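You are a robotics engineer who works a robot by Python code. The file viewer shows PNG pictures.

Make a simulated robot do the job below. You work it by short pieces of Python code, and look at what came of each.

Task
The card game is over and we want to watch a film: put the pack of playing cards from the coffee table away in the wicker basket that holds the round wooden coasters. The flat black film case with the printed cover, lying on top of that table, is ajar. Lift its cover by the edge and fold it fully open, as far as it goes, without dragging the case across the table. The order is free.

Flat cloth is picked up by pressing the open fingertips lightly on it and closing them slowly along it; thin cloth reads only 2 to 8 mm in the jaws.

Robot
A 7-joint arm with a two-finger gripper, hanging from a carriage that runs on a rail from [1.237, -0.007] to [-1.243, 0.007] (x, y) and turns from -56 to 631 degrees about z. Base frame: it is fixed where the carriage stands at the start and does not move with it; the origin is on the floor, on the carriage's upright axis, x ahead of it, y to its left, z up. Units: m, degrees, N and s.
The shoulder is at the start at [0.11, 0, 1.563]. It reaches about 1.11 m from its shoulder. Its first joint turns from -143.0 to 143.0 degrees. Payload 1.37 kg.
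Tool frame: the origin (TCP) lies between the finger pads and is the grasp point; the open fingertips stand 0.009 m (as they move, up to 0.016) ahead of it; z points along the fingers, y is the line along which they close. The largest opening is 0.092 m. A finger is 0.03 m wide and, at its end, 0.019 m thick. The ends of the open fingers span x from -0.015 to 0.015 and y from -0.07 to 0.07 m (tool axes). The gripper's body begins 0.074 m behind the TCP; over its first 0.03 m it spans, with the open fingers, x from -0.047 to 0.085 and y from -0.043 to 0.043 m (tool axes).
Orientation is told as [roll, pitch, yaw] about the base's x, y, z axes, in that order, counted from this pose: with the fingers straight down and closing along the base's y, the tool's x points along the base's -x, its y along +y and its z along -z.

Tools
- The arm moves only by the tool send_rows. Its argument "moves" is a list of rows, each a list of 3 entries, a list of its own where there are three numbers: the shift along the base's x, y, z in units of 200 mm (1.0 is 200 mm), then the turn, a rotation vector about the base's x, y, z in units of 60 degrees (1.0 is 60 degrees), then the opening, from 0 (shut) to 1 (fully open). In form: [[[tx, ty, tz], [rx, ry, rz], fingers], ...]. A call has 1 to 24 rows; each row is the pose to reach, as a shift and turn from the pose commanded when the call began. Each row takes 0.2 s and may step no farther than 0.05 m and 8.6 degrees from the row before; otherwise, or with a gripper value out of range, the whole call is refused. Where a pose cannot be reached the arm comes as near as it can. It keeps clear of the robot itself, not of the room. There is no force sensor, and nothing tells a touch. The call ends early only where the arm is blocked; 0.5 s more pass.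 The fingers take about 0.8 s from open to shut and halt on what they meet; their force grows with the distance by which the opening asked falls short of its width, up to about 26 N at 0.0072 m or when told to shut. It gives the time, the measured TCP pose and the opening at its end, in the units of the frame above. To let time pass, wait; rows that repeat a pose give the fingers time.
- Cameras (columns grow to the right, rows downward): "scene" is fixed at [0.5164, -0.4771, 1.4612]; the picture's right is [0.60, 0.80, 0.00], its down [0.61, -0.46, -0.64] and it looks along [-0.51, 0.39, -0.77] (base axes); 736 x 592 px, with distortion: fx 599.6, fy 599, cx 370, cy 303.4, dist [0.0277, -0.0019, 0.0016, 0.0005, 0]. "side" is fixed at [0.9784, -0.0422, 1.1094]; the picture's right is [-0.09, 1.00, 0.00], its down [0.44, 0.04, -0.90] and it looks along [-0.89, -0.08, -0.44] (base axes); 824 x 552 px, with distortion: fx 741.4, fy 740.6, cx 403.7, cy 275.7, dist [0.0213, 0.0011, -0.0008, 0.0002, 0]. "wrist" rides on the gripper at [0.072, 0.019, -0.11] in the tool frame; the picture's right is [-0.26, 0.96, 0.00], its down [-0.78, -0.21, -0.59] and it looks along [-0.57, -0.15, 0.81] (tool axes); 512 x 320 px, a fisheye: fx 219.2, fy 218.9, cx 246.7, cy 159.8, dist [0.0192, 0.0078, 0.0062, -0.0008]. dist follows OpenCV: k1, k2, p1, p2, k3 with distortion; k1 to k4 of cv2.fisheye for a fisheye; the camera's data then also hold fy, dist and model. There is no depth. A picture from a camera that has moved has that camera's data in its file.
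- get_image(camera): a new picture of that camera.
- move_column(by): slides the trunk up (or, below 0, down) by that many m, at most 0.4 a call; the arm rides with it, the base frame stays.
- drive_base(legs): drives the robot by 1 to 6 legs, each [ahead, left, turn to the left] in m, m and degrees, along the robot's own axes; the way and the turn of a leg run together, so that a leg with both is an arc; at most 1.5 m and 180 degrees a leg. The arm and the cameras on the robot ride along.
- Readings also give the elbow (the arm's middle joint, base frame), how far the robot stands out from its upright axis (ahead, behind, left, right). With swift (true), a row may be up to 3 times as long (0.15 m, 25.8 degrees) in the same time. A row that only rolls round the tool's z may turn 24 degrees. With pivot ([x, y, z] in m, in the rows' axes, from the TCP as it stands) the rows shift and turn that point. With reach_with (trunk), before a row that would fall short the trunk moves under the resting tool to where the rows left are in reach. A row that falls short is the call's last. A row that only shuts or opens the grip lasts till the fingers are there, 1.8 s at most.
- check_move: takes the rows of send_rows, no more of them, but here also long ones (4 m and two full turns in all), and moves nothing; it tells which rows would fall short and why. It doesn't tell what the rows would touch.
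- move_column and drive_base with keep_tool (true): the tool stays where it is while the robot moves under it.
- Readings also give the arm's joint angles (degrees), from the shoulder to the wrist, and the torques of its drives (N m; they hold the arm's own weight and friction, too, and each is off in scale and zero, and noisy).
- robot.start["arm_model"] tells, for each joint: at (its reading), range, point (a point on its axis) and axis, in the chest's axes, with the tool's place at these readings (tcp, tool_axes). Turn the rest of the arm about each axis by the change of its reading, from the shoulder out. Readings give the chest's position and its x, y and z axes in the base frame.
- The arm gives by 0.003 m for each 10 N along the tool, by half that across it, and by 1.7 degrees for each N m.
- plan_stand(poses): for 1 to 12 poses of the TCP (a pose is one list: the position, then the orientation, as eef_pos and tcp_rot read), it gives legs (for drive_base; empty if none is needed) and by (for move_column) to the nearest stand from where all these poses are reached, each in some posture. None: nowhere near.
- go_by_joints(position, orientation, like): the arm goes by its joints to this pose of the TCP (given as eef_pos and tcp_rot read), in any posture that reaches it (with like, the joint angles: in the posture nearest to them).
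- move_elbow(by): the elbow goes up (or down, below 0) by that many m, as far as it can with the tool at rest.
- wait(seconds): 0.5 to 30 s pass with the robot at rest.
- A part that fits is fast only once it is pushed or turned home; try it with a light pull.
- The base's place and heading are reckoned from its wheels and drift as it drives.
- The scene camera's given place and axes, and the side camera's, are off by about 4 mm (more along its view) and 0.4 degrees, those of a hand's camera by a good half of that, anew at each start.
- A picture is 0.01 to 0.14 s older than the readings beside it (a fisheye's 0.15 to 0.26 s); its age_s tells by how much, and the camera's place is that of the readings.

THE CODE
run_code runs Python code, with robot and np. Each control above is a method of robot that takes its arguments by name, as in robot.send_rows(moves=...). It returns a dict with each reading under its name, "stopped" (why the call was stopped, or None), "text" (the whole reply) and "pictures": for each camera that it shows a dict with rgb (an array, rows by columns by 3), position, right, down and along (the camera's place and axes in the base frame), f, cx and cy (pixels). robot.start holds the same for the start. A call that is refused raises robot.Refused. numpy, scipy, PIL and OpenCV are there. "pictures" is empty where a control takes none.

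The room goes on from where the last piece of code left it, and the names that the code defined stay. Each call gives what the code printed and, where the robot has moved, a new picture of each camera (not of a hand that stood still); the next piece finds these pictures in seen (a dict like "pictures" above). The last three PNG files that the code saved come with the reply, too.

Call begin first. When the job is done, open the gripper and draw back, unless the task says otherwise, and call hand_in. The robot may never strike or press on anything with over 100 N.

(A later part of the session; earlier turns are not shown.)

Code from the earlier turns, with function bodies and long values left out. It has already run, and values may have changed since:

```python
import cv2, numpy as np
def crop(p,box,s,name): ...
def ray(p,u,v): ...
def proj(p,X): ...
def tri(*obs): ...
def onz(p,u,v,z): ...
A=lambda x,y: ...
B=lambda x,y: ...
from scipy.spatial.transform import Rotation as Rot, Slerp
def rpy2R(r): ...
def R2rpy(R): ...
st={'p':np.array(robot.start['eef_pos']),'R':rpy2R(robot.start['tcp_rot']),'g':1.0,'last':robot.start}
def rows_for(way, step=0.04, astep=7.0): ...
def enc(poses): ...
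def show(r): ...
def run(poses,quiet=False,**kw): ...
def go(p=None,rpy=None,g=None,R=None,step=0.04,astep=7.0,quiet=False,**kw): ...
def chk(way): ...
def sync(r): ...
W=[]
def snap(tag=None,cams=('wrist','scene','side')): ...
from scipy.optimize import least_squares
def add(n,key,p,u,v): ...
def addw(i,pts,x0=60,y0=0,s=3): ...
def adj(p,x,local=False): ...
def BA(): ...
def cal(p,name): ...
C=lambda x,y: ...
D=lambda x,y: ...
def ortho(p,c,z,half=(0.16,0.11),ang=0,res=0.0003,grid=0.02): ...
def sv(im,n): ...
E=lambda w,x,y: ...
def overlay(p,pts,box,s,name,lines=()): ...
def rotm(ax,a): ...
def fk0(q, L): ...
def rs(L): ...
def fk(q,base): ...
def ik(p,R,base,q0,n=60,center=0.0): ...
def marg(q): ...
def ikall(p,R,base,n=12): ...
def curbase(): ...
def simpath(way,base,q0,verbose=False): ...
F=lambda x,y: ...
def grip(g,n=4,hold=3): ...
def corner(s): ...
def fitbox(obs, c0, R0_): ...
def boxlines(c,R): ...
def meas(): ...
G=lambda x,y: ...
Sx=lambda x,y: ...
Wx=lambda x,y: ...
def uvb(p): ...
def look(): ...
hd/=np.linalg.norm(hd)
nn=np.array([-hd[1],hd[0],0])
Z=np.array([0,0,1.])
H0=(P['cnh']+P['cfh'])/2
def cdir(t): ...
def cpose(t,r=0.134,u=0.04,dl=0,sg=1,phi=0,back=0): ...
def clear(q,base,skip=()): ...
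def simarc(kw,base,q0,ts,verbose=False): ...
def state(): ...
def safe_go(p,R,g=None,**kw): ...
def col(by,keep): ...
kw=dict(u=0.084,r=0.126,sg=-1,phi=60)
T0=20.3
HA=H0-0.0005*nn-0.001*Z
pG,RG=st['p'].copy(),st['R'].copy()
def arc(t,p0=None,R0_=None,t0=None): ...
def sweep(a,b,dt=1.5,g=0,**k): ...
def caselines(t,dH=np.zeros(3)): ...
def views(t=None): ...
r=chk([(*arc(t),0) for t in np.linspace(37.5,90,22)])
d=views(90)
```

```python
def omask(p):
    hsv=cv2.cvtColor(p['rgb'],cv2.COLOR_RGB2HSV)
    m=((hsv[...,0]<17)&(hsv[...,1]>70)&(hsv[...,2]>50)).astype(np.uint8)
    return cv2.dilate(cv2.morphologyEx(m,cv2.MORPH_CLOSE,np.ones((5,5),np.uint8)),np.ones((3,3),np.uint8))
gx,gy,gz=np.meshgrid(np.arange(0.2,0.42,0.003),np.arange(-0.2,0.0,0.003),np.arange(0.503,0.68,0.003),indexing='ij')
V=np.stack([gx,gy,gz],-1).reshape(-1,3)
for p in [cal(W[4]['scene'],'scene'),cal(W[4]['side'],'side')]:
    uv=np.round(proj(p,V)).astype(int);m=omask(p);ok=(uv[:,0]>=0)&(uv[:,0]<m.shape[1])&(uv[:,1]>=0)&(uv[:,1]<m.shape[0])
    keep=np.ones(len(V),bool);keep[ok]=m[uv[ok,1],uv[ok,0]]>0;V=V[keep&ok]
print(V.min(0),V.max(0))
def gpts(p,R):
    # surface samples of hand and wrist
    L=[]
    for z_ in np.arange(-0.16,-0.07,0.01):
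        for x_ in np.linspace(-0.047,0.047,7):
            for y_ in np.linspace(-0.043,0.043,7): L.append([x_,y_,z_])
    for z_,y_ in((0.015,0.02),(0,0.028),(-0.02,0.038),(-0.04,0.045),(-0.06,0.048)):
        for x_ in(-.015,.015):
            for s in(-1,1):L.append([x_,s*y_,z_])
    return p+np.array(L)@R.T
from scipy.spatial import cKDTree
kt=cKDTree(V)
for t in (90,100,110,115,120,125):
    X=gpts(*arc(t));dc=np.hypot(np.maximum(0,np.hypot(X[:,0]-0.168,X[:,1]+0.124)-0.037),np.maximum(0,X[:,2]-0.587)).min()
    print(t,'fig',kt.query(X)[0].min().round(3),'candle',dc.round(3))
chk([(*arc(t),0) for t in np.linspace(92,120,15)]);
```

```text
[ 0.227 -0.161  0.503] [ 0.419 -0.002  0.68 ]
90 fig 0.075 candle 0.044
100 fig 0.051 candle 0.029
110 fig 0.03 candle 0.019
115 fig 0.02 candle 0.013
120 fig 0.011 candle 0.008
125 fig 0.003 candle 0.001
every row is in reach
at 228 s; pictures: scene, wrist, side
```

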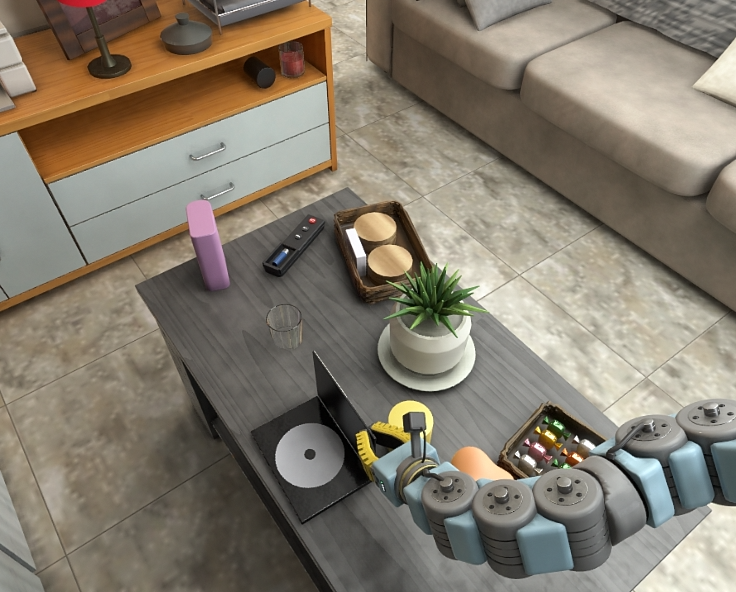

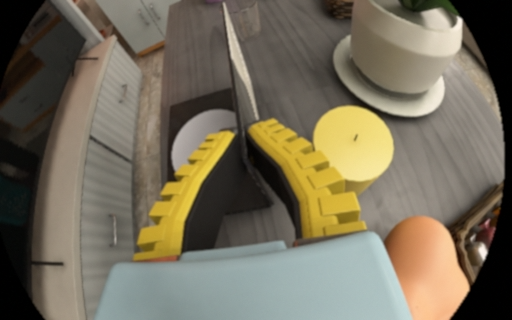

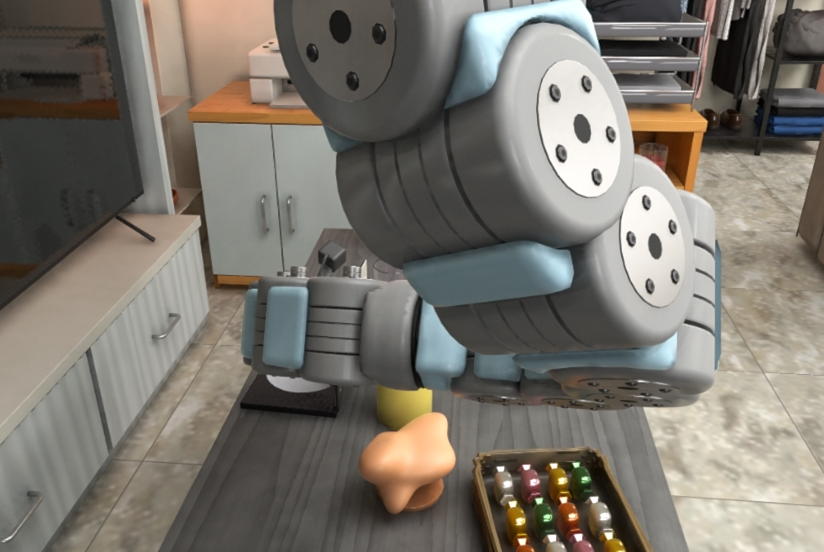

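```python
def strip(d,t):
    L=caselines(t)
    a=overlay(cal(d['side'],'side'),[],(232,380,352,425),5,None,L[:0])
    b=overlay(cal(d['scene'],'scene'),[],(240,400,360,445),5,None)
    return np.hstack([a,b])
def shift(a,b,box):
    f=lambda p:cv2.cvtColor(p['rgb'],cv2.COLOR_RGB2GRAY)[box[1]:box[3],box[0]:box[2]].astype(np.float32)
    Wm=np.eye(2,3,dtype=np.float32)
    try: _,Wm=cv2.findTransformECC(f(a),f(b),Wm,cv2.MOTION_TRANSLATION,(3,100,1e-5),None,3)
    except Exception as e: return None
    return Wm[:,2]
d90=d;ims=[strip(d,90)];tc=90
for t in (95,100,104,108):
    sweep(tc,t,dt=1);tc=t;d=snap();ims.append(strip(d,t))
    s1=shift(d90['side'],d['side'],(234,394,262,416));s2=shift(d90['scene'],d['scene'],(244,420,268,442));print(t,s1,s2)
    if s1 is not None and s1[1]<-2.5: break
d=views(tc);sv(np.vstack(ims),'b.png')
```

```text
cmd [ 0.178 -0.199  0.639] meas [0.1784, -0.1997, 0.6382] 0.0
q [ 80.1  -9.   28.   31.5 -12.5 -26.2 -86.4] margin 0.2 clear (np.float64(0.028), 'fig') chest z 1.1995
95 [ 1.994 -1.611] [ 2.023 -2.776]
cmd [ 0.179 -0.188  0.638] meas [0.1803, -0.1886, 0.6378] 0.0
q [ 84.8  -9.5  27.8  31.5 -14.1 -23.8 -83.2] margin 0.2 clear (np.float64(0.021), 'fig') chest z 1.1995
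100 [ 3.371 -2.445] [ 3.472 -4.877]
cmd [ 0.179 -0.18   0.636] meas [0.1809, -0.1802, 0.6357] 0.0
q [ 88.5  -9.8  27.   31.5 -15.6 -21.9 -82. ] margin 0.2 clear (np.float64(0.017), 'fig') chest z 1.1992
104 [ 3.581 -2.503] [ 3.715 -4.932]
at 234 s; pictures: scene, wrist, side, a.png, c.png, b.png
```

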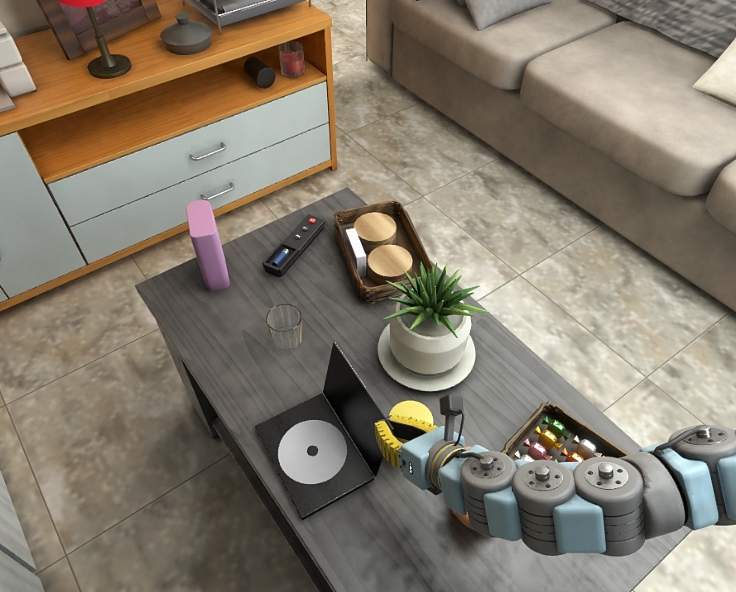

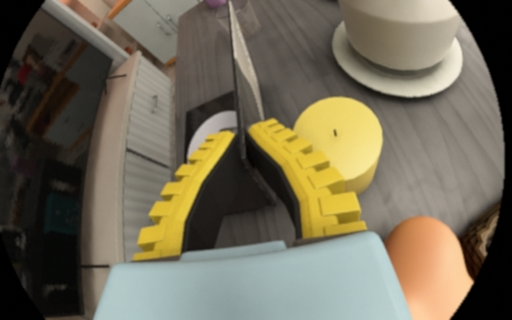

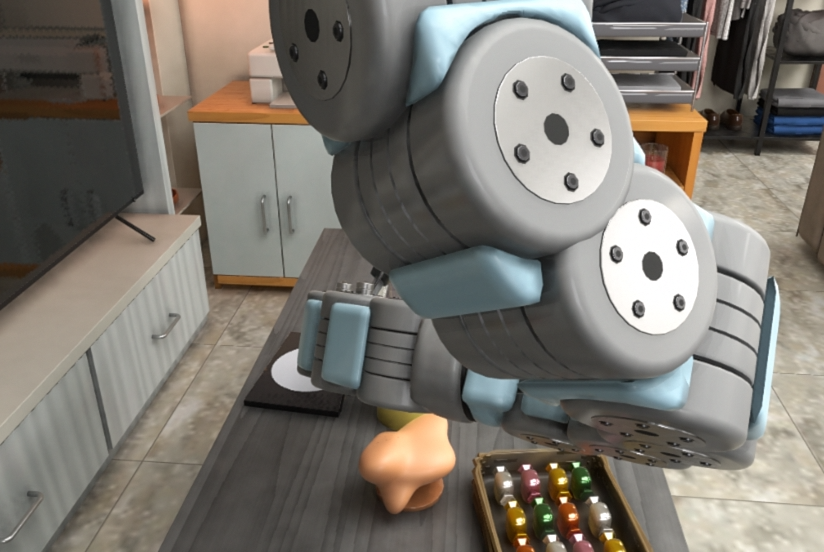

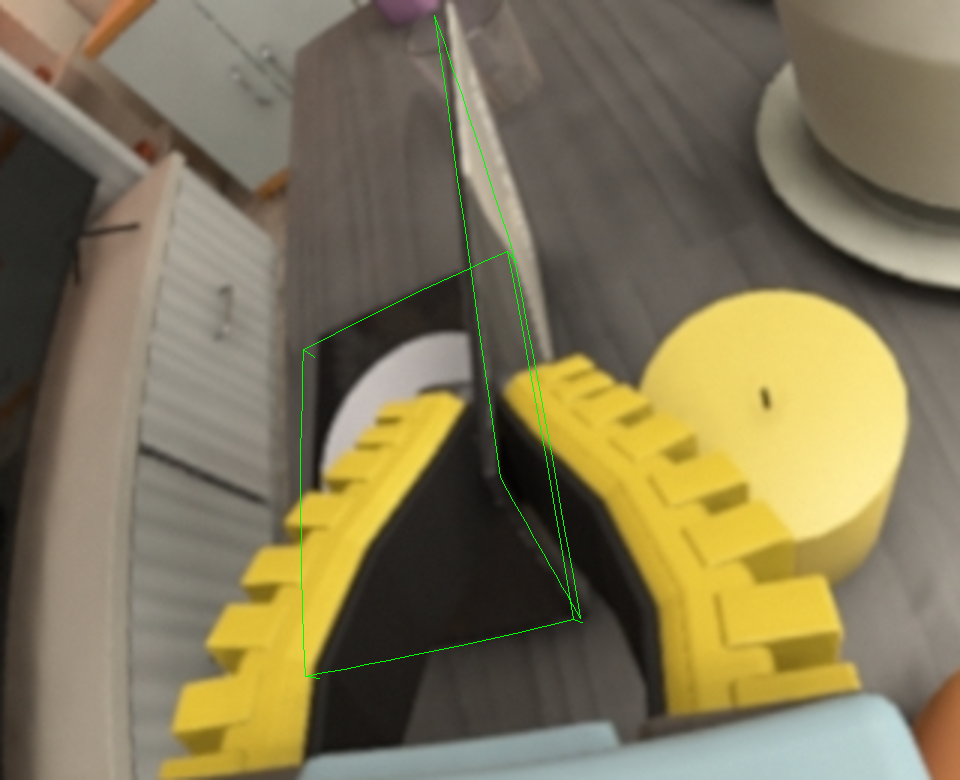

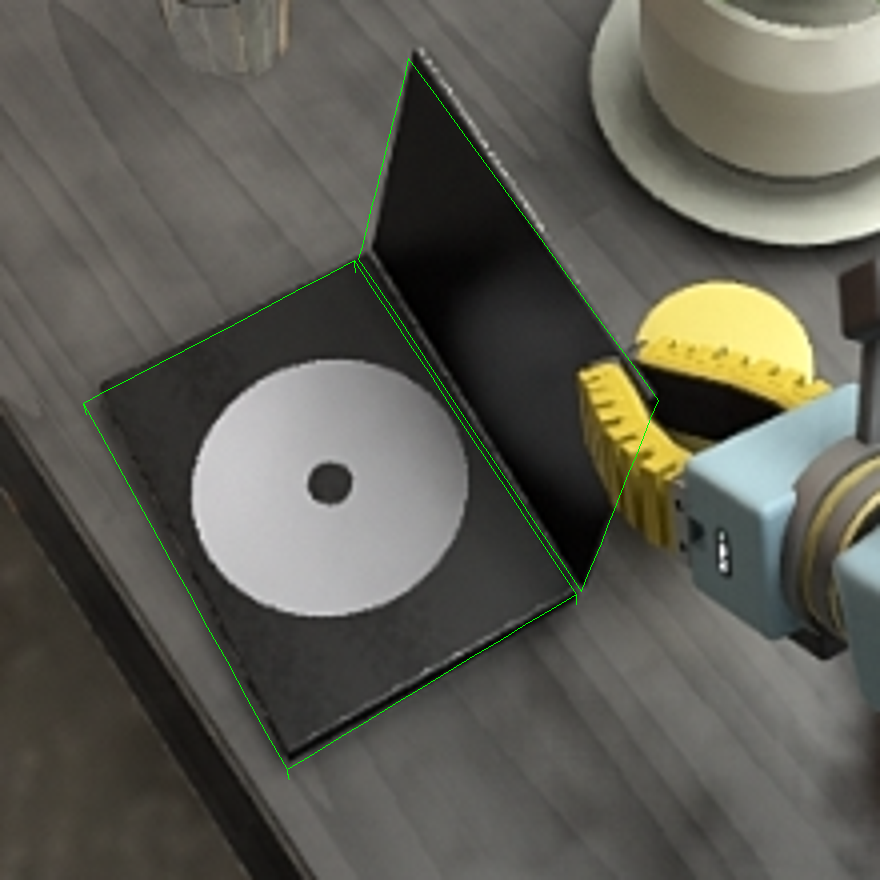

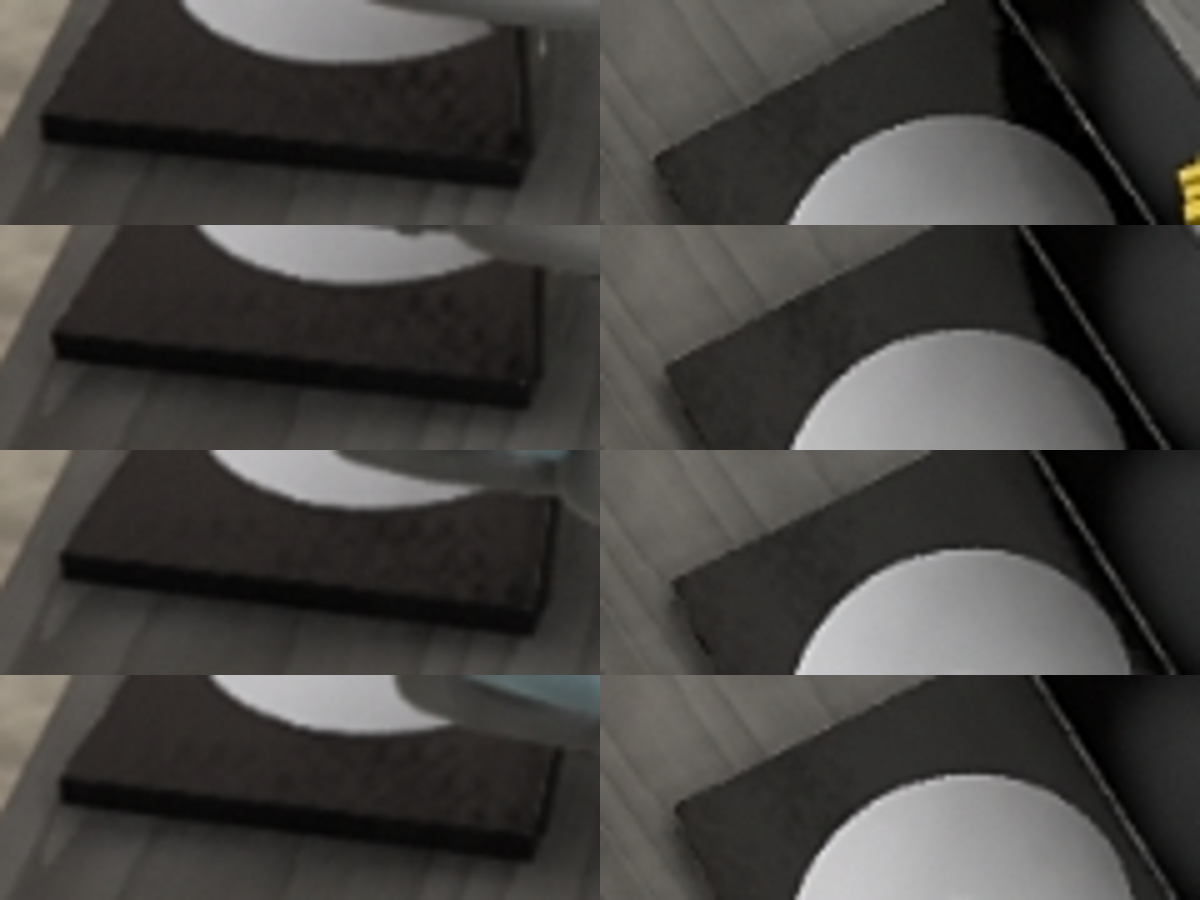

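```python
def zoom(p,c,half,s,gain=1.0):
    box=(int(c[0]-half),int(c[1]-half),int(c[0]+half),int(c[1]+half))
    im=overlay(p,[],box,s,None);return np.clip(im.astype(float)*gain,0,255).astype(np.uint8),box
def disc(p,box):
    g=cv2.cvtColor(p['rgb'],cv2.COLOR_RGB2GRAY)
    return g
# tray pose from its outline in the two fixed cameras
def edgefit(p,a,b,n=25,w=7,sign=None):
    g=cv2.GaussianBlur(cv2.cvtColor(p['rgb'],cv2.COLOR_RGB2GRAY).astype(np.float32),(0,0),0.6)
    out=[]
    Q=proj(p,np.linspace(a,b,n));t=Q[-1]-Q[0];t/=np.linalg.norm(t);nr=np.array([-t[1],t[0]])
    return Q,nr
for nm,dd in (('90',d90),('104',d)):
    s_,c_=cal(dd['side'],'side'),cal(dd['scene'],'scene')
    row=[zoom(s_,(245,404),12,12,2.2)[0],zoom(s_,(338,413),12,12,2.2)[0],zoom(c_,(302,520),12,12,2.2)[0],zoom(c_,(374,479),12,12,2.2)[0]]
    if nm=='90':top=np.hstack(row)
    else: sv(np.vstack([top,np.hstack(row)]),'a.png')
sv(np.hstack([ortho(cal(dd['scene'],'scene'),(0.085,-0.27),0.512,half=(0.125,0.11),ang=-4.5,res=0.0004) for dd in (d90,d)]),'b.png')
sv(np.hstack([ortho(cal(dd['side'],'side'),(0.085,-0.27),0.512,half=(0.125,0.11),ang=-4.5,res=0.0004) for dd in (d90,d)]),'c.png')
```

```text
at 234 s; pictures: a.png, b.png, c.png
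```

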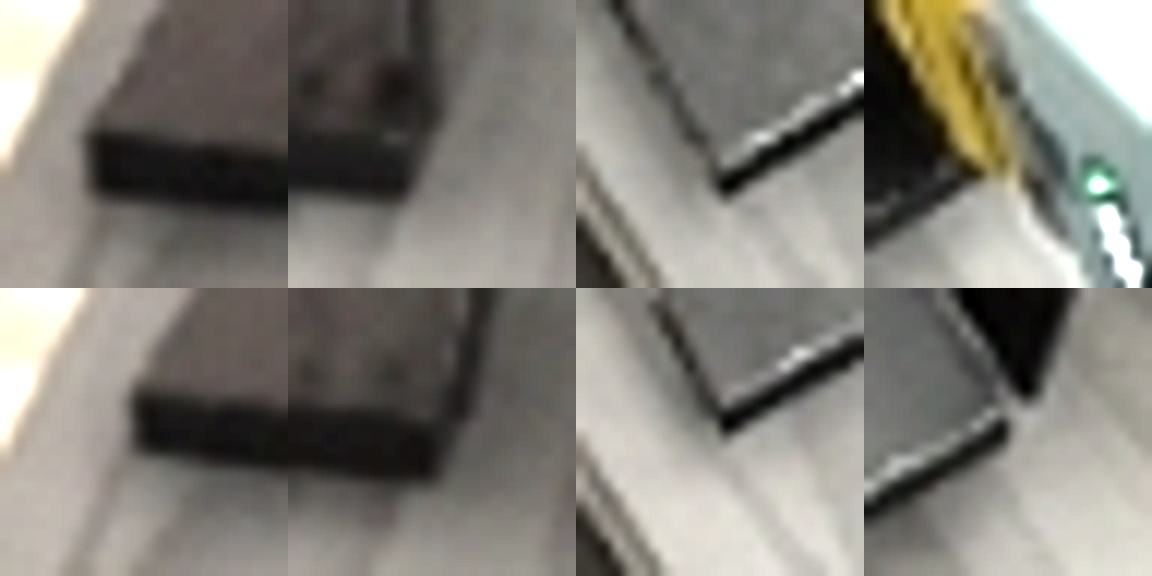

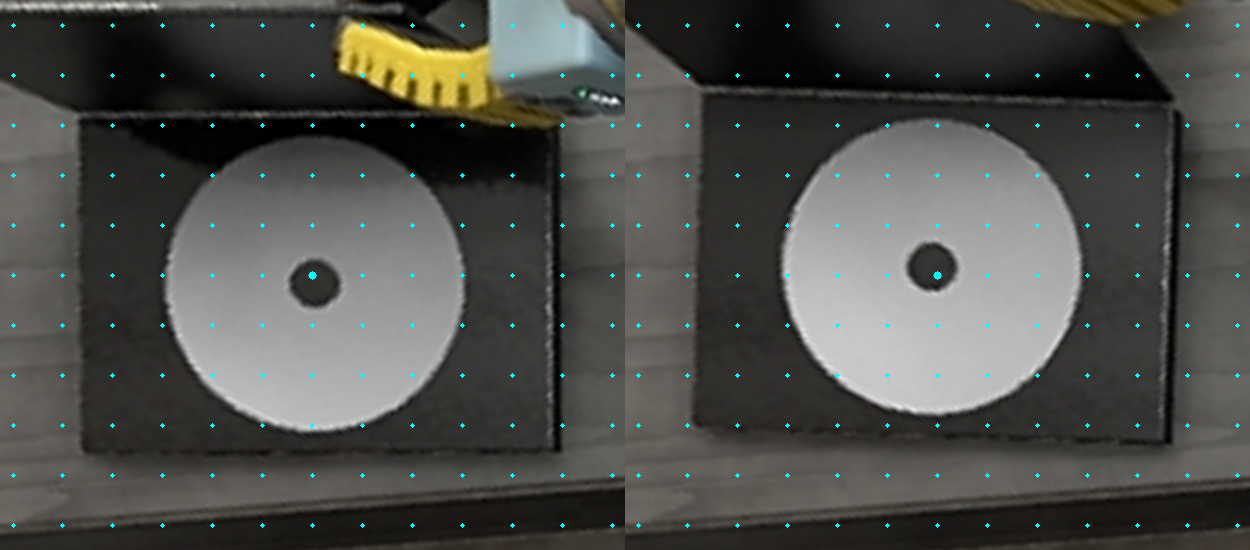

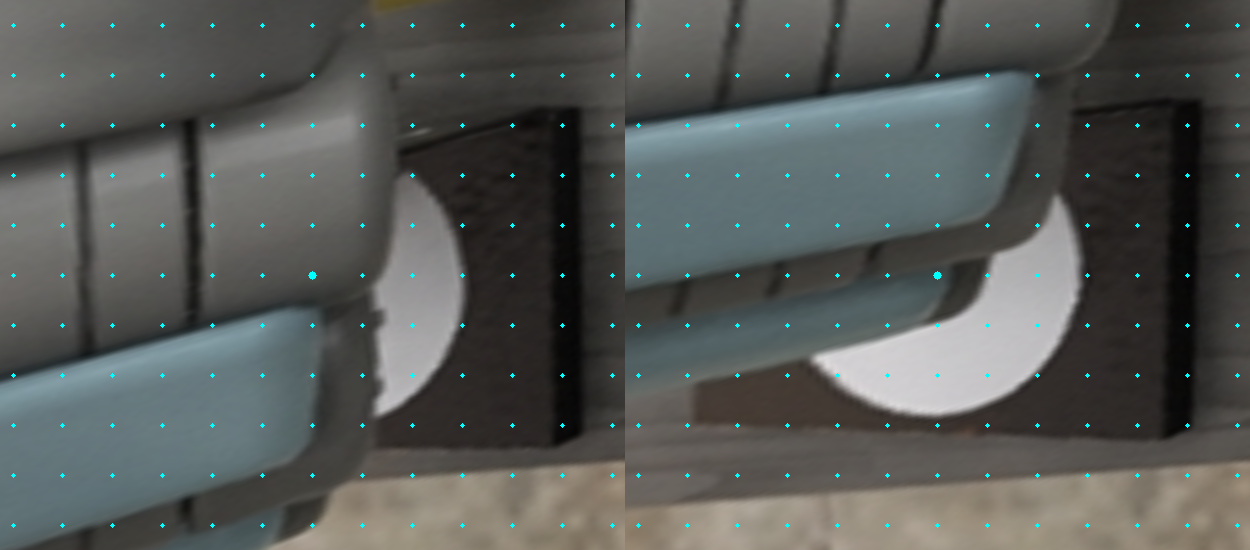

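```python
dref=d;ims=[strip(d,104)]
for t in (107,110,113,116):
    sweep(tc,t,dt=1);tc=t;d=snap();ims.append(strip(d,t))
    s1=shift(dref['side'],d['side'],(236,392,264,414));s2=shift(dref['scene'],d['scene'],(246,416,270,438));s3=shift(dref['scene'],d['scene'],(300,440,326,462));print(t,s1,s2,s3)
    if s1 is None or np.abs(s1).max()>1.5 or np.abs(s2).max()>2: break
d=views(tc);sv(np.vstack(ims),'b.png')
```

```text
cmd [ 0.18  -0.173  0.634] meas [0.1807, -0.1725, 0.6336] 0.0
q [ 91.1 -10.   26.6  31.3 -16.7 -20.2 -80.1] margin 0.21 clear (np.float64(0.014), 'fig') chest z 1.1992
107 [0.041 0.089] [-0.05   0.285] [0.138 0.204]
cmd [ 0.18  -0.167  0.632] meas [0.1828, -0.1669, 0.6323] 0.0
q [ 94.  -10.1  26.5  31.1 -16.6 -18.5 -78.6] margin 0.22 clear (np.float64(0.012), 'fig') chest z 1.1992
110 [-0.613  0.159] [-0.878  0.979] [-0.785  0.721]
cmd [ 0.181 -0.161  0.629] meas [0.1816, -0.1609, 0.6287] 0.0
q [ 95.9 -10.3  25.8  30.7 -18.3 -16.8 -76.9] margin 0.23 clear (np.float64(0.006), 'fig') chest z 1.1992
113 [ 0.708 -1.476] [-0.318 -1.086] [-0.251 -1.07 ]
cmd [ 0.181 -0.155  0.627] meas [0.1822, -0.1565, 0.627] 0.0
q [ 98.2 -10.4  25.2  30.4 -19.1 -15.2 -75.3] margin 0.24 clear (np.float64(0.001), 'fig') chest z 1.1992
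116 [ 0.506 -3.381] [-1.151 -2.948] [-0.129 -2.472]
at 240 s; pictures: scene, wrist, side, a.png, c.png, b.png
```

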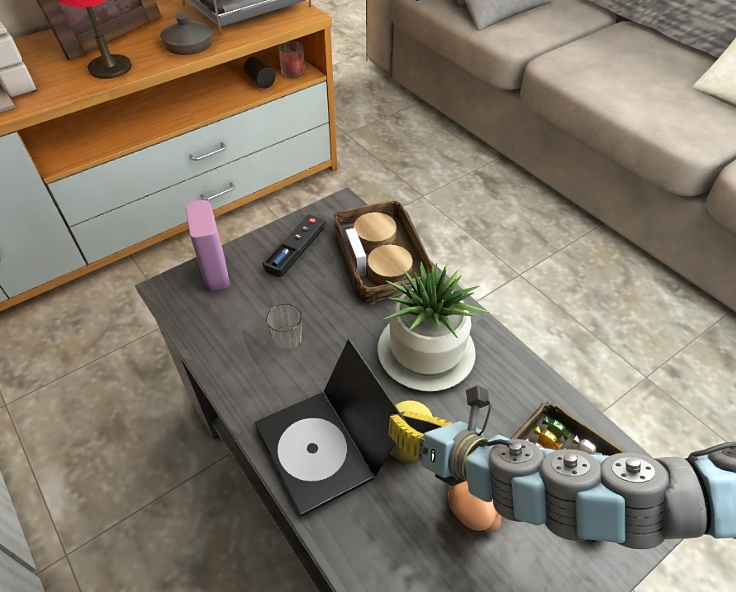

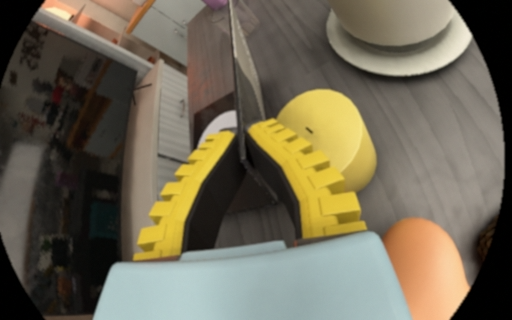

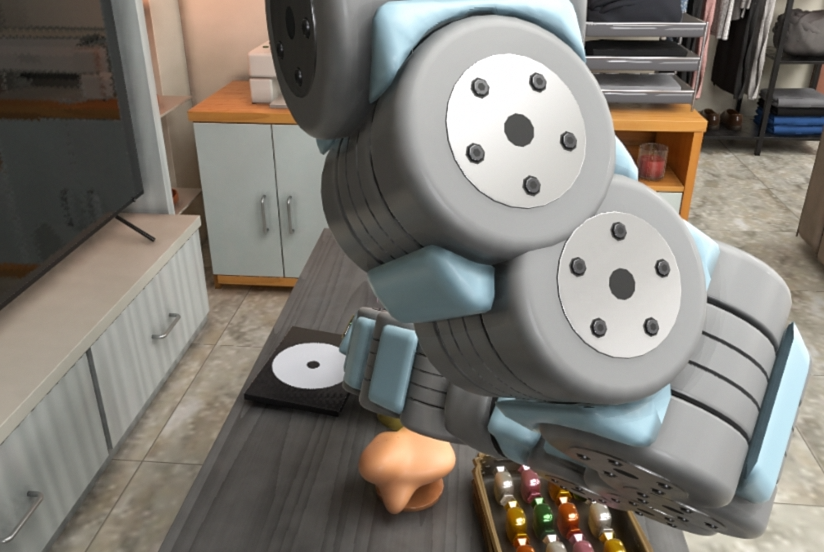

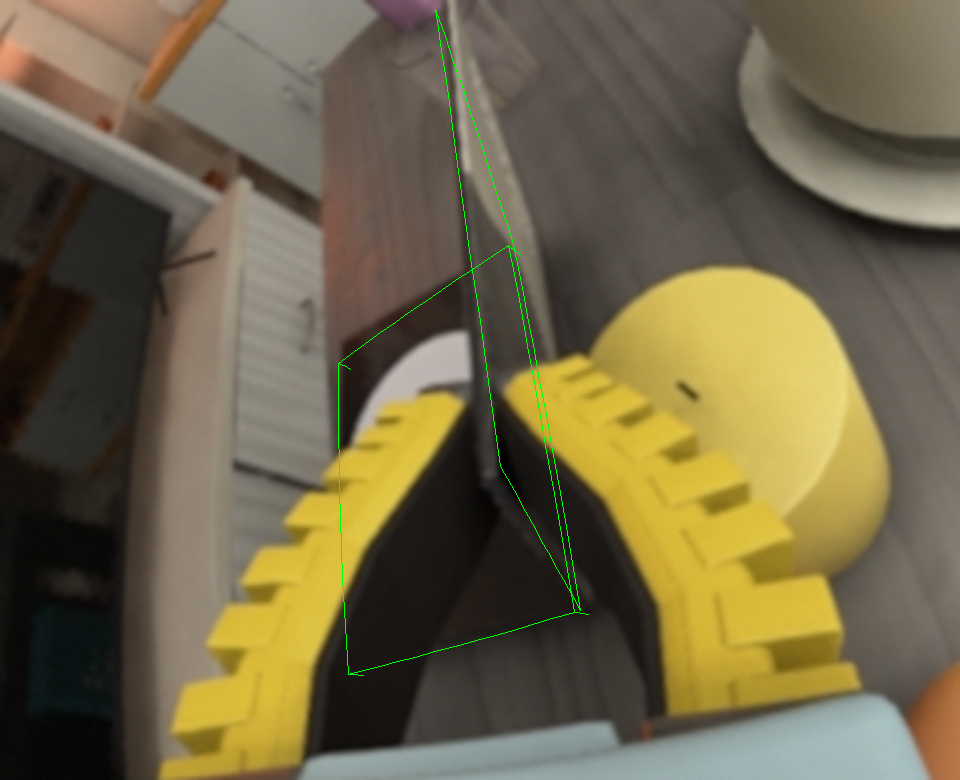

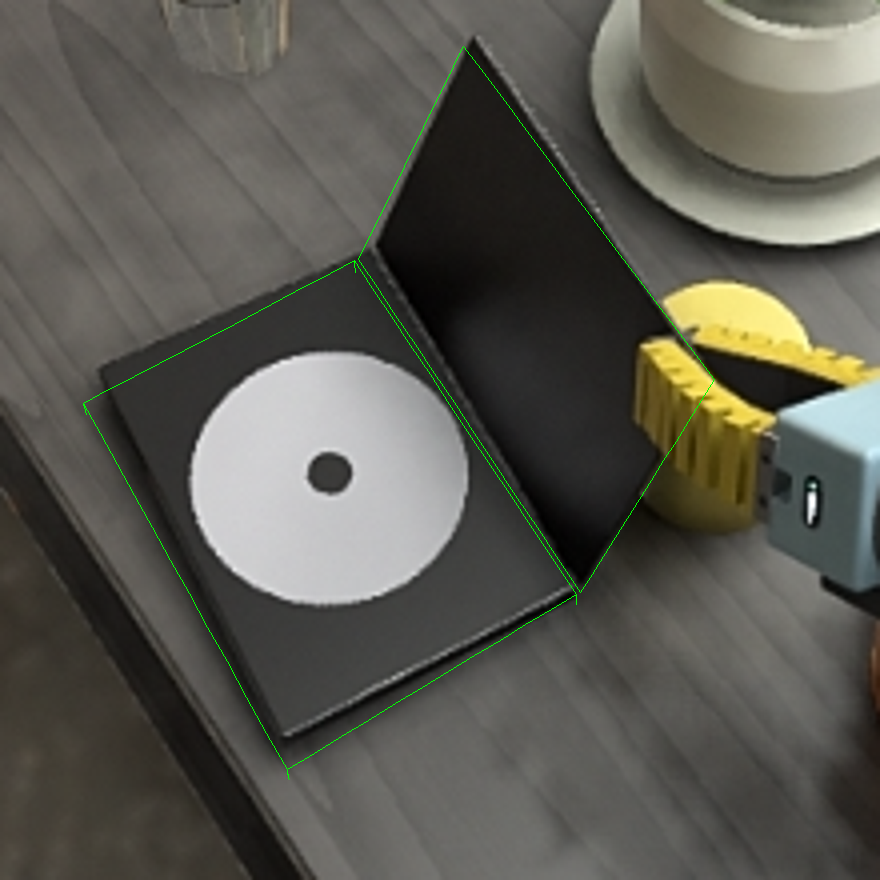

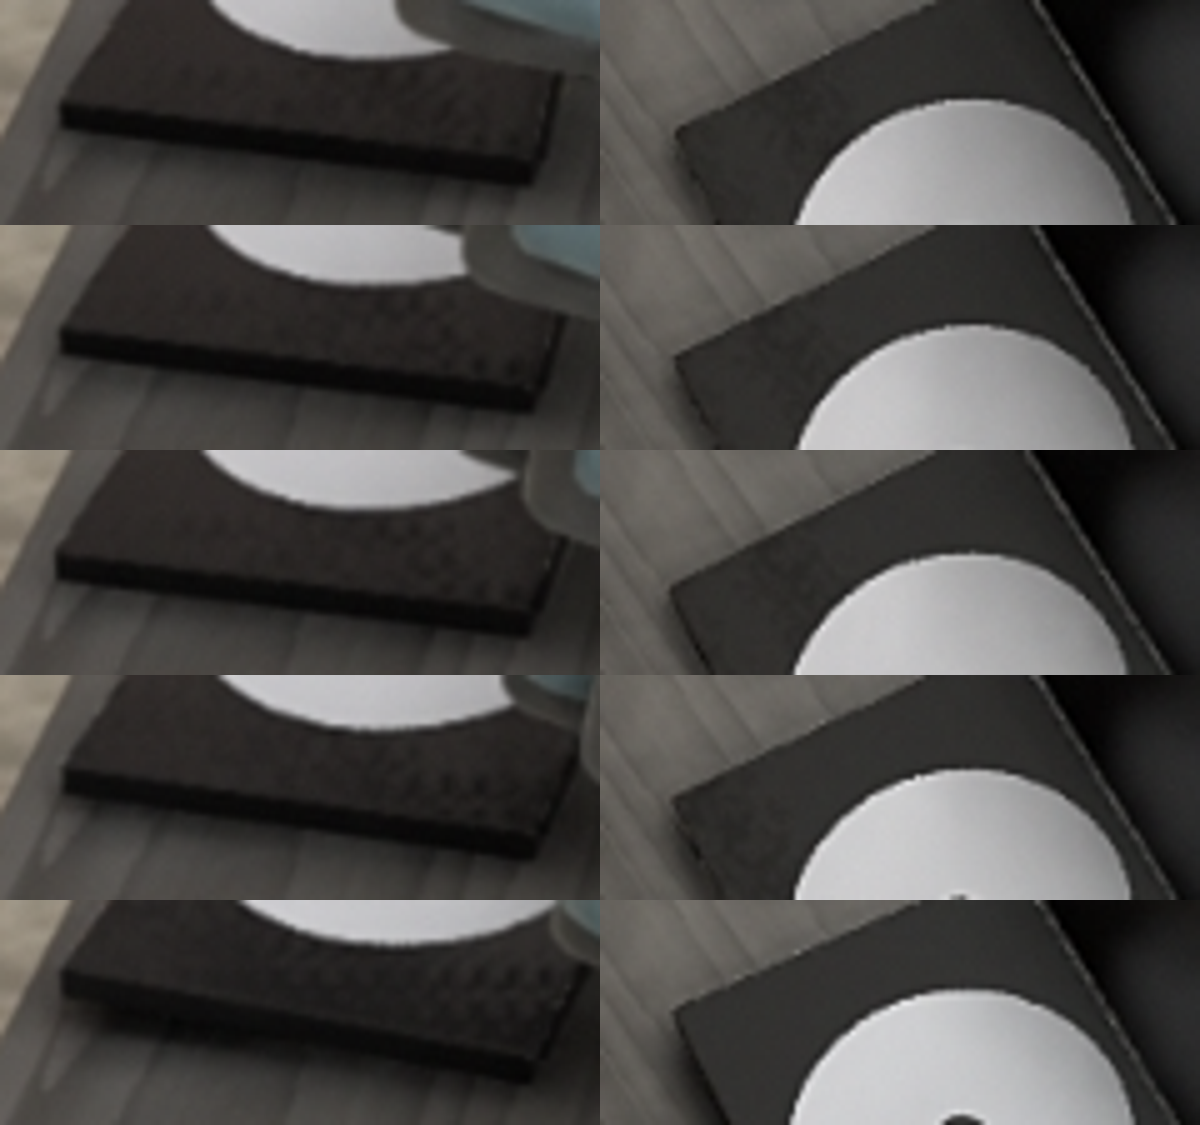

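```python
DS={110:W[-4],113:W[-3],116:W[-2]}
for k,v in DS.items():print(k,v['p'])
sv(np.hstack([overlay(v['scene'],[],(248,332,398,522),4.5,None) for v in (DS[113],DS[116])]),'a.png')
# model-based edge fit: tray pose (6) and hinge angle, from the outline in scene + side cameras
from scipy.ndimage import map_coordinates
def model(x):
    Rm_=Rot.from_rotvec(x[3:6]).as_matrix();o=HA+x[:3];t=x[6]
    f=lambda v:o+Rm_@v
    L_,W_=0.0948,0.1358
    T=lambda u,w,z=0:f(hd*u*L_-nn*w*W_+Z*z)
    Cv=lambda u,w,k:f(hd*u*L_+cdir(t)*w*W_+cdir(t+90)*k)
    return T,Cv
def edges(x):
    T,Cv=model(x);zb=-0.0095;th=0.003
    return [('scene',T(-1,.05,-0.0005),T(-1,.95,-0.0005),T(0,.5)),('scene',T(-.95,1,zb),T(.95,1,zb),T(0,.5)),('scene',T(1,.05,zb),T(1,.95,zb),T(0,.5)),
      ('scene',Cv(-1,.08,0),Cv(-1,.92,0),Cv(0,.5,0)),('scene',Cv(-.92,1,th),Cv(-.1,1,th),Cv(0,.5,0)),('scene',Cv(1,.05,th),Cv(1,.3,th),Cv(0,.5,0)),
      ('side',T(1,.05,zb),T(1,.95,zb),T(0,.5)),('side',T(-.9,1,-0.0005),T(.9,1,-0.0005),T(0,.5)),('side',T(-1,.6,-0.0005),T(-1,.95,-0.0005),T(0,.5))]
def fitcase(d,x0,skip=()):
    cams={c:cal(d[c],c) for c in('scene','side')}
    G_={c:cv2.GaussianBlur(np.log(cv2.cvtColor(d[c]['rgb'],cv2.COLOR_RGB2GRAY).astype(np.float32)+25),(0,0),0.6) for c in cams}
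    x=np.array(x0,float)
    for w in (5,3,2):
        M=[]
        for i,(c,a_,b_,ins) in enumerate(edges(x)):
            if i in skip:continue
            Q=proj(cams[c],np.linspace(a_,b_,14));t=Q[-1]-Q[0];t/=np.linalg.norm(t);n_=np.array([-t[1],t[0]])
            if n_@(Q[7]-proj(cams[c],ins)[0])<0:n_=-n_
            s=np.arange(-w,w+.01,.1)
            for j,q_ in enumerate(Q):
                pr=map_coordinates(G_[c],[q_[1]+s*n_[1],q_[0]+s*n_[0]],order=3,prefilter=False);k=np.argmax(np.gradient(pr))
                M.append((i,j,q_+s[k]*n_,n_))
        def res(x):
            E_=edges(x);QQ=[proj(cams[c],np.linspace(a_,b_,14)) for c,a_,b_,_ in E_]
            return np.array([(QQ[i][j]-m)@n_ for i,j,m,n_ in M])
        s=least_squares(res,x,x_scale=[.001]*3+[.01]*3+[1],loss='soft_l1',f_scale=0.3);x=s.x
    T,Cv=model(x)
    print('centre shift mm',((T(0,.5)-model(np.r_[np.zeros(6),90])[0](0,.5))*1000).round(1),'tilt',round(-np.degrees(x[3:6]@hd),1),'yaw',round(np.degrees(x[5]),1),'hinge',round(x[6],1),'med res',np.median(np.abs(s.fun)).round(2))
    return x
x0=np.r_[-0.001,0.007,0,0,0,np.radians(-2),101]
xs={}
for k,dd,t0_,tl in ((104,dref,101,0),(110,DS[110],107,0),(113,DS[113],109,1),(116,DS[116],109,4)):
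    x0[6]=t0_;x0[3]=-np.radians(tl);print(k,end=' ');xs[k]=fitcase(dd,x0)
overlay(cal(DS[116]['scene'],'scene'),[],(230,330,450,550),4,'c.png',[(a_,b_) for c,a_,b_,_ in edges(xs[116]) if c=='scene']);
```

```text
110 [ 0.18  -0.167  0.632]
113 [ 0.181 -0.161  0.629]
116 [ 0.181 -0.155  0.627]
104 centre shift mm [-3.3  6.1 -1.2] tilt -0.8 yaw -2.5 hinge 102.3 med res 0.18
110 centre shift mm [-2.9  4.5 -1.1] tilt -0.6 yaw -2.0 hinge 108.5 med res 0.22
113 centre shift mm [-4.8  6.4 -0.1] tilt 0.1 yaw -2.9 hinge 110.0 med res 0.2
116 centre shift mm [-5.6  4.7  1.7] tilt -0.3 yaw -3.8 hinge 113.6 med res 0.48
at 240 s; pictures: a.png, c.png
```

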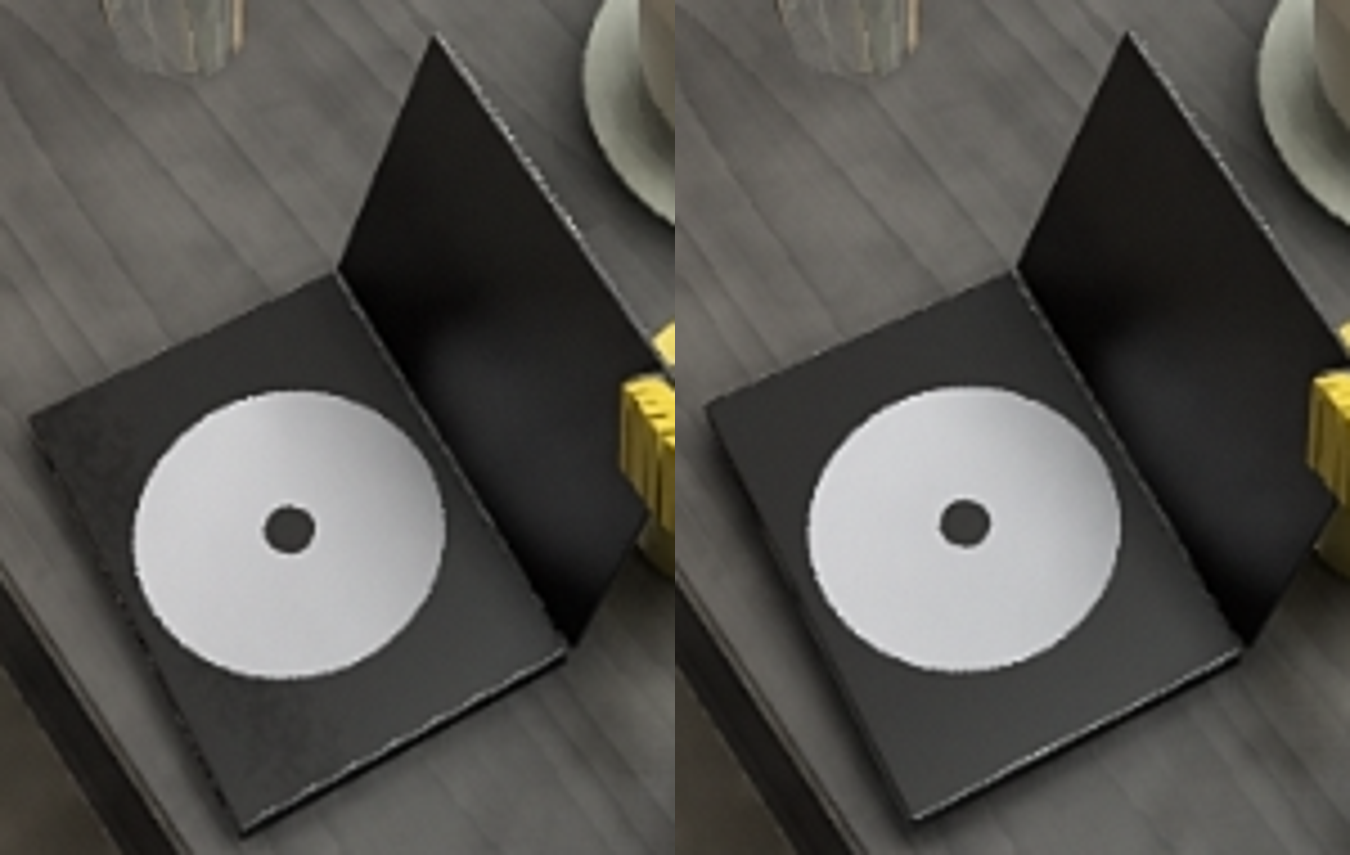

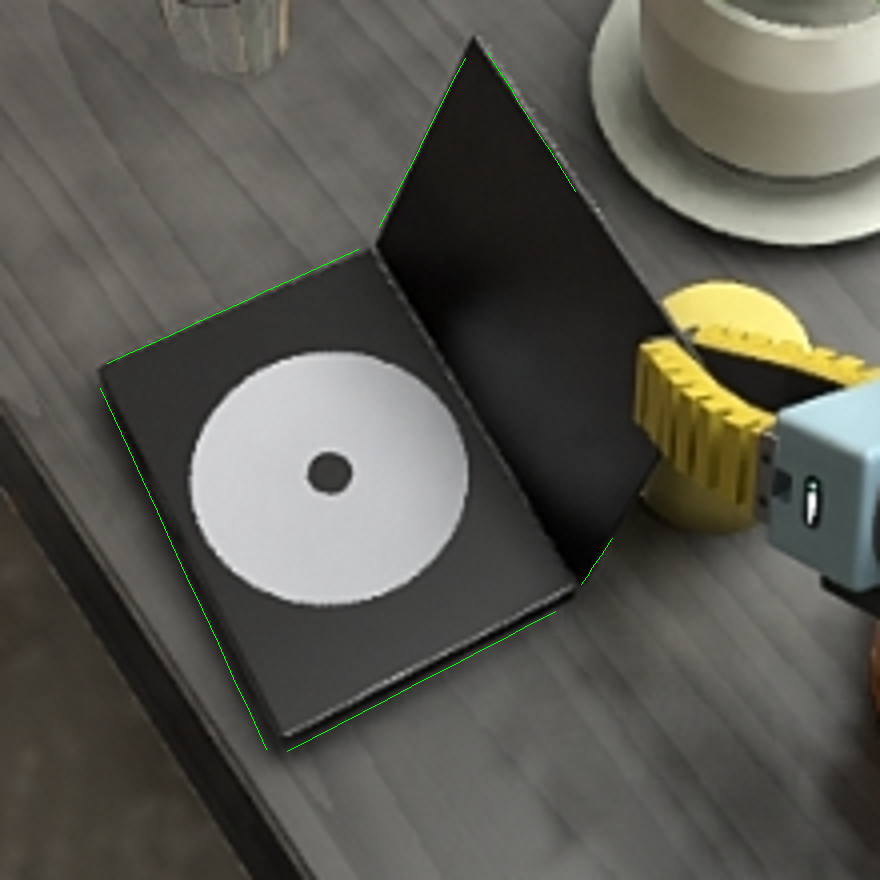

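```python
seqd=[(104,dref),(107,W[-5]),(110,DS[110]),(113,DS[113]),(116,DS[116])]
sv(np.hstack([overlay(v['wrist'],[],(180,80,245,160),4,None) for k,v in seqd]),'a.png')
def discfit(d,x0):
    cams={c:cal(d[c],c) for c in('scene','side')}
    G_={c:cv2.GaussianBlur(cv2.cvtColor(d[c]['rgb'],cv2.COLOR_RGB2GRAY).astype(np.float32),(0,0),0.6) for c in cams}
    an=np.linspace(0,2*np.pi,90,endpoint=False)
    def circ(x,s=1):
        Rm_=Rot.from_rotvec(-hd*x[3]+nn*x[4]).as_matrix()
        return x[:3]+(np.outer(np.cos(an),hd)+np.outer(np.sin(an),nn))*x[5]*s@Rm_.T
    x=np.array(x0,float)
    for w in (5,2.5,2):
        M=[]
        for c in cams:
            Q=proj(cams[c],circ(x));Tn=np.roll(Q,-1,0)-np.roll(Q,1,0);Tn/=np.linalg.norm(Tn,axis=1)[:,None];N=np.stack([-Tn[:,1],Tn[:,0]],1);N*=np.sign((N*(Q-Q.mean(0))).sum(1))[:,None]
            s=np.arange(-w,w+.01,.1)
            for j in range(90):
                if c=='side' and Q[j,0]>322:continue
                pr=map_coordinates(G_[c],[Q[j,1]+s*N[j,1],Q[j,0]+s*N[j,0]],order=3,prefilter=False);g=-np.gradient(pr);k=np.argmax(g)
                if g[k]>1.5:M.append((c,j,Q[j]+s[k]*N[j],N[j]))
        def res(x):
            QQ={c:proj(cams[c],circ(x)) for c in cams};return np.array([(QQ[c][j]-m)@n_ for c,j,m,n_ in M])
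        x=least_squares(res,x,x_scale=[.001]*3+[.01]*2+[.001],loss='soft_l1',f_scale=0.3).x
    return x
xd=np.array([0.083,-0.266,0.513,0,0,0.0595])
for k,v in seqd:
    xd=discfit(v,xd);print(k,(xd[:3]*1000).round(1),'tilt',np.degrees(xd[3:5]).round(1),xd[5].round(4))
```

```text
104 [  83.2 -266.5  512.8] tilt [-0.3  0.8] 0.0589
107 [  83.4 -266.5  512.4] tilt [-0.1  0.6] 0.0589
110 [  83.4 -268.3  512.4] tilt [-0.   0.6] 0.0589
113 [  81.6 -265.8  513.6] tilt [1.  0.8] 0.059
116 [  81.3 -265.   517.1] tilt [3.6 0.7] 0.059
at 240 s; pictures: a.png
```

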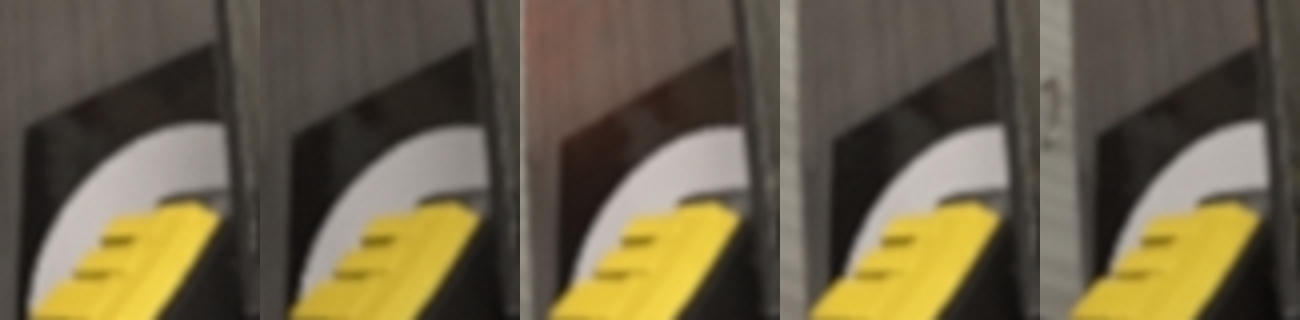

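```python
sweep(116,114,dt=0.5);tc=114
for i in range(4):
    d=snap();xd=discfit(d,xd);tl=np.degrees(xd[3]);print(tc,(xd[:3]*1000).round(1),round(tl,2))
    if tl<0.9:break
    n_=tc-max(0.5,(tl-0.5)*0.8);sweep(tc,n_,dt=0.5);tc=n_
grip(0.16,n=8,hold=3)
d=views()
xd=discfit(d,xd);print((xd[:3]*1000).round(1),np.degrees(xd[3:5]).round(1))
xr=fitcase(d,xs[113])
```

```text
cmd [ 0.181 -0.159  0.628] meas [0.1811, -0.1603, 0.6278] 0.0
q [ 96.5 -10.3  25.7  30.6 -18.5 -16.3 -76. ] margin 0.24 clear (np.float64(0.006), 'fig') chest z 1.1992
114 [  80.  -264.9  514.8] 1.71
cmd [ 0.181 -0.161  0.629] meas [0.182, -0.1612, 0.6294] 0.0
q [ 95.8 -10.3  26.   30.7 -18.1 -16.9 -76.4] margin 0.23 clear (np.float64(0.006), 'fig') chest z 1.1992
113.02879964903914 [  80.2 -264.8  513.7] 1.17
cmd [ 0.181 -0.162  0.63 ] meas [0.1817, -0.1615, 0.6296] 0.0
q [ 95.7 -10.2  26.5  30.8 -17.  -17.2 -76.7] margin 0.23 clear (np.float64(0.009), 'fig') chest z 1.1992
112.49000974942686 [  80.4 -264.7  513.3] 0.37
grip 0.0161 [0.1818, -0.1613, 0.6292] [-39.1, 53.1, -37.5]
[  81.3 -263.   512.3] [-0.2  0.7]
centre shift mm [-5.   9.7 -1.2] tilt -0.6 yaw -3.4 hinge 109.7 med res 0.19
at 248 s; pictures: scene, wrist, side, a.png, b.png, c.png
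```

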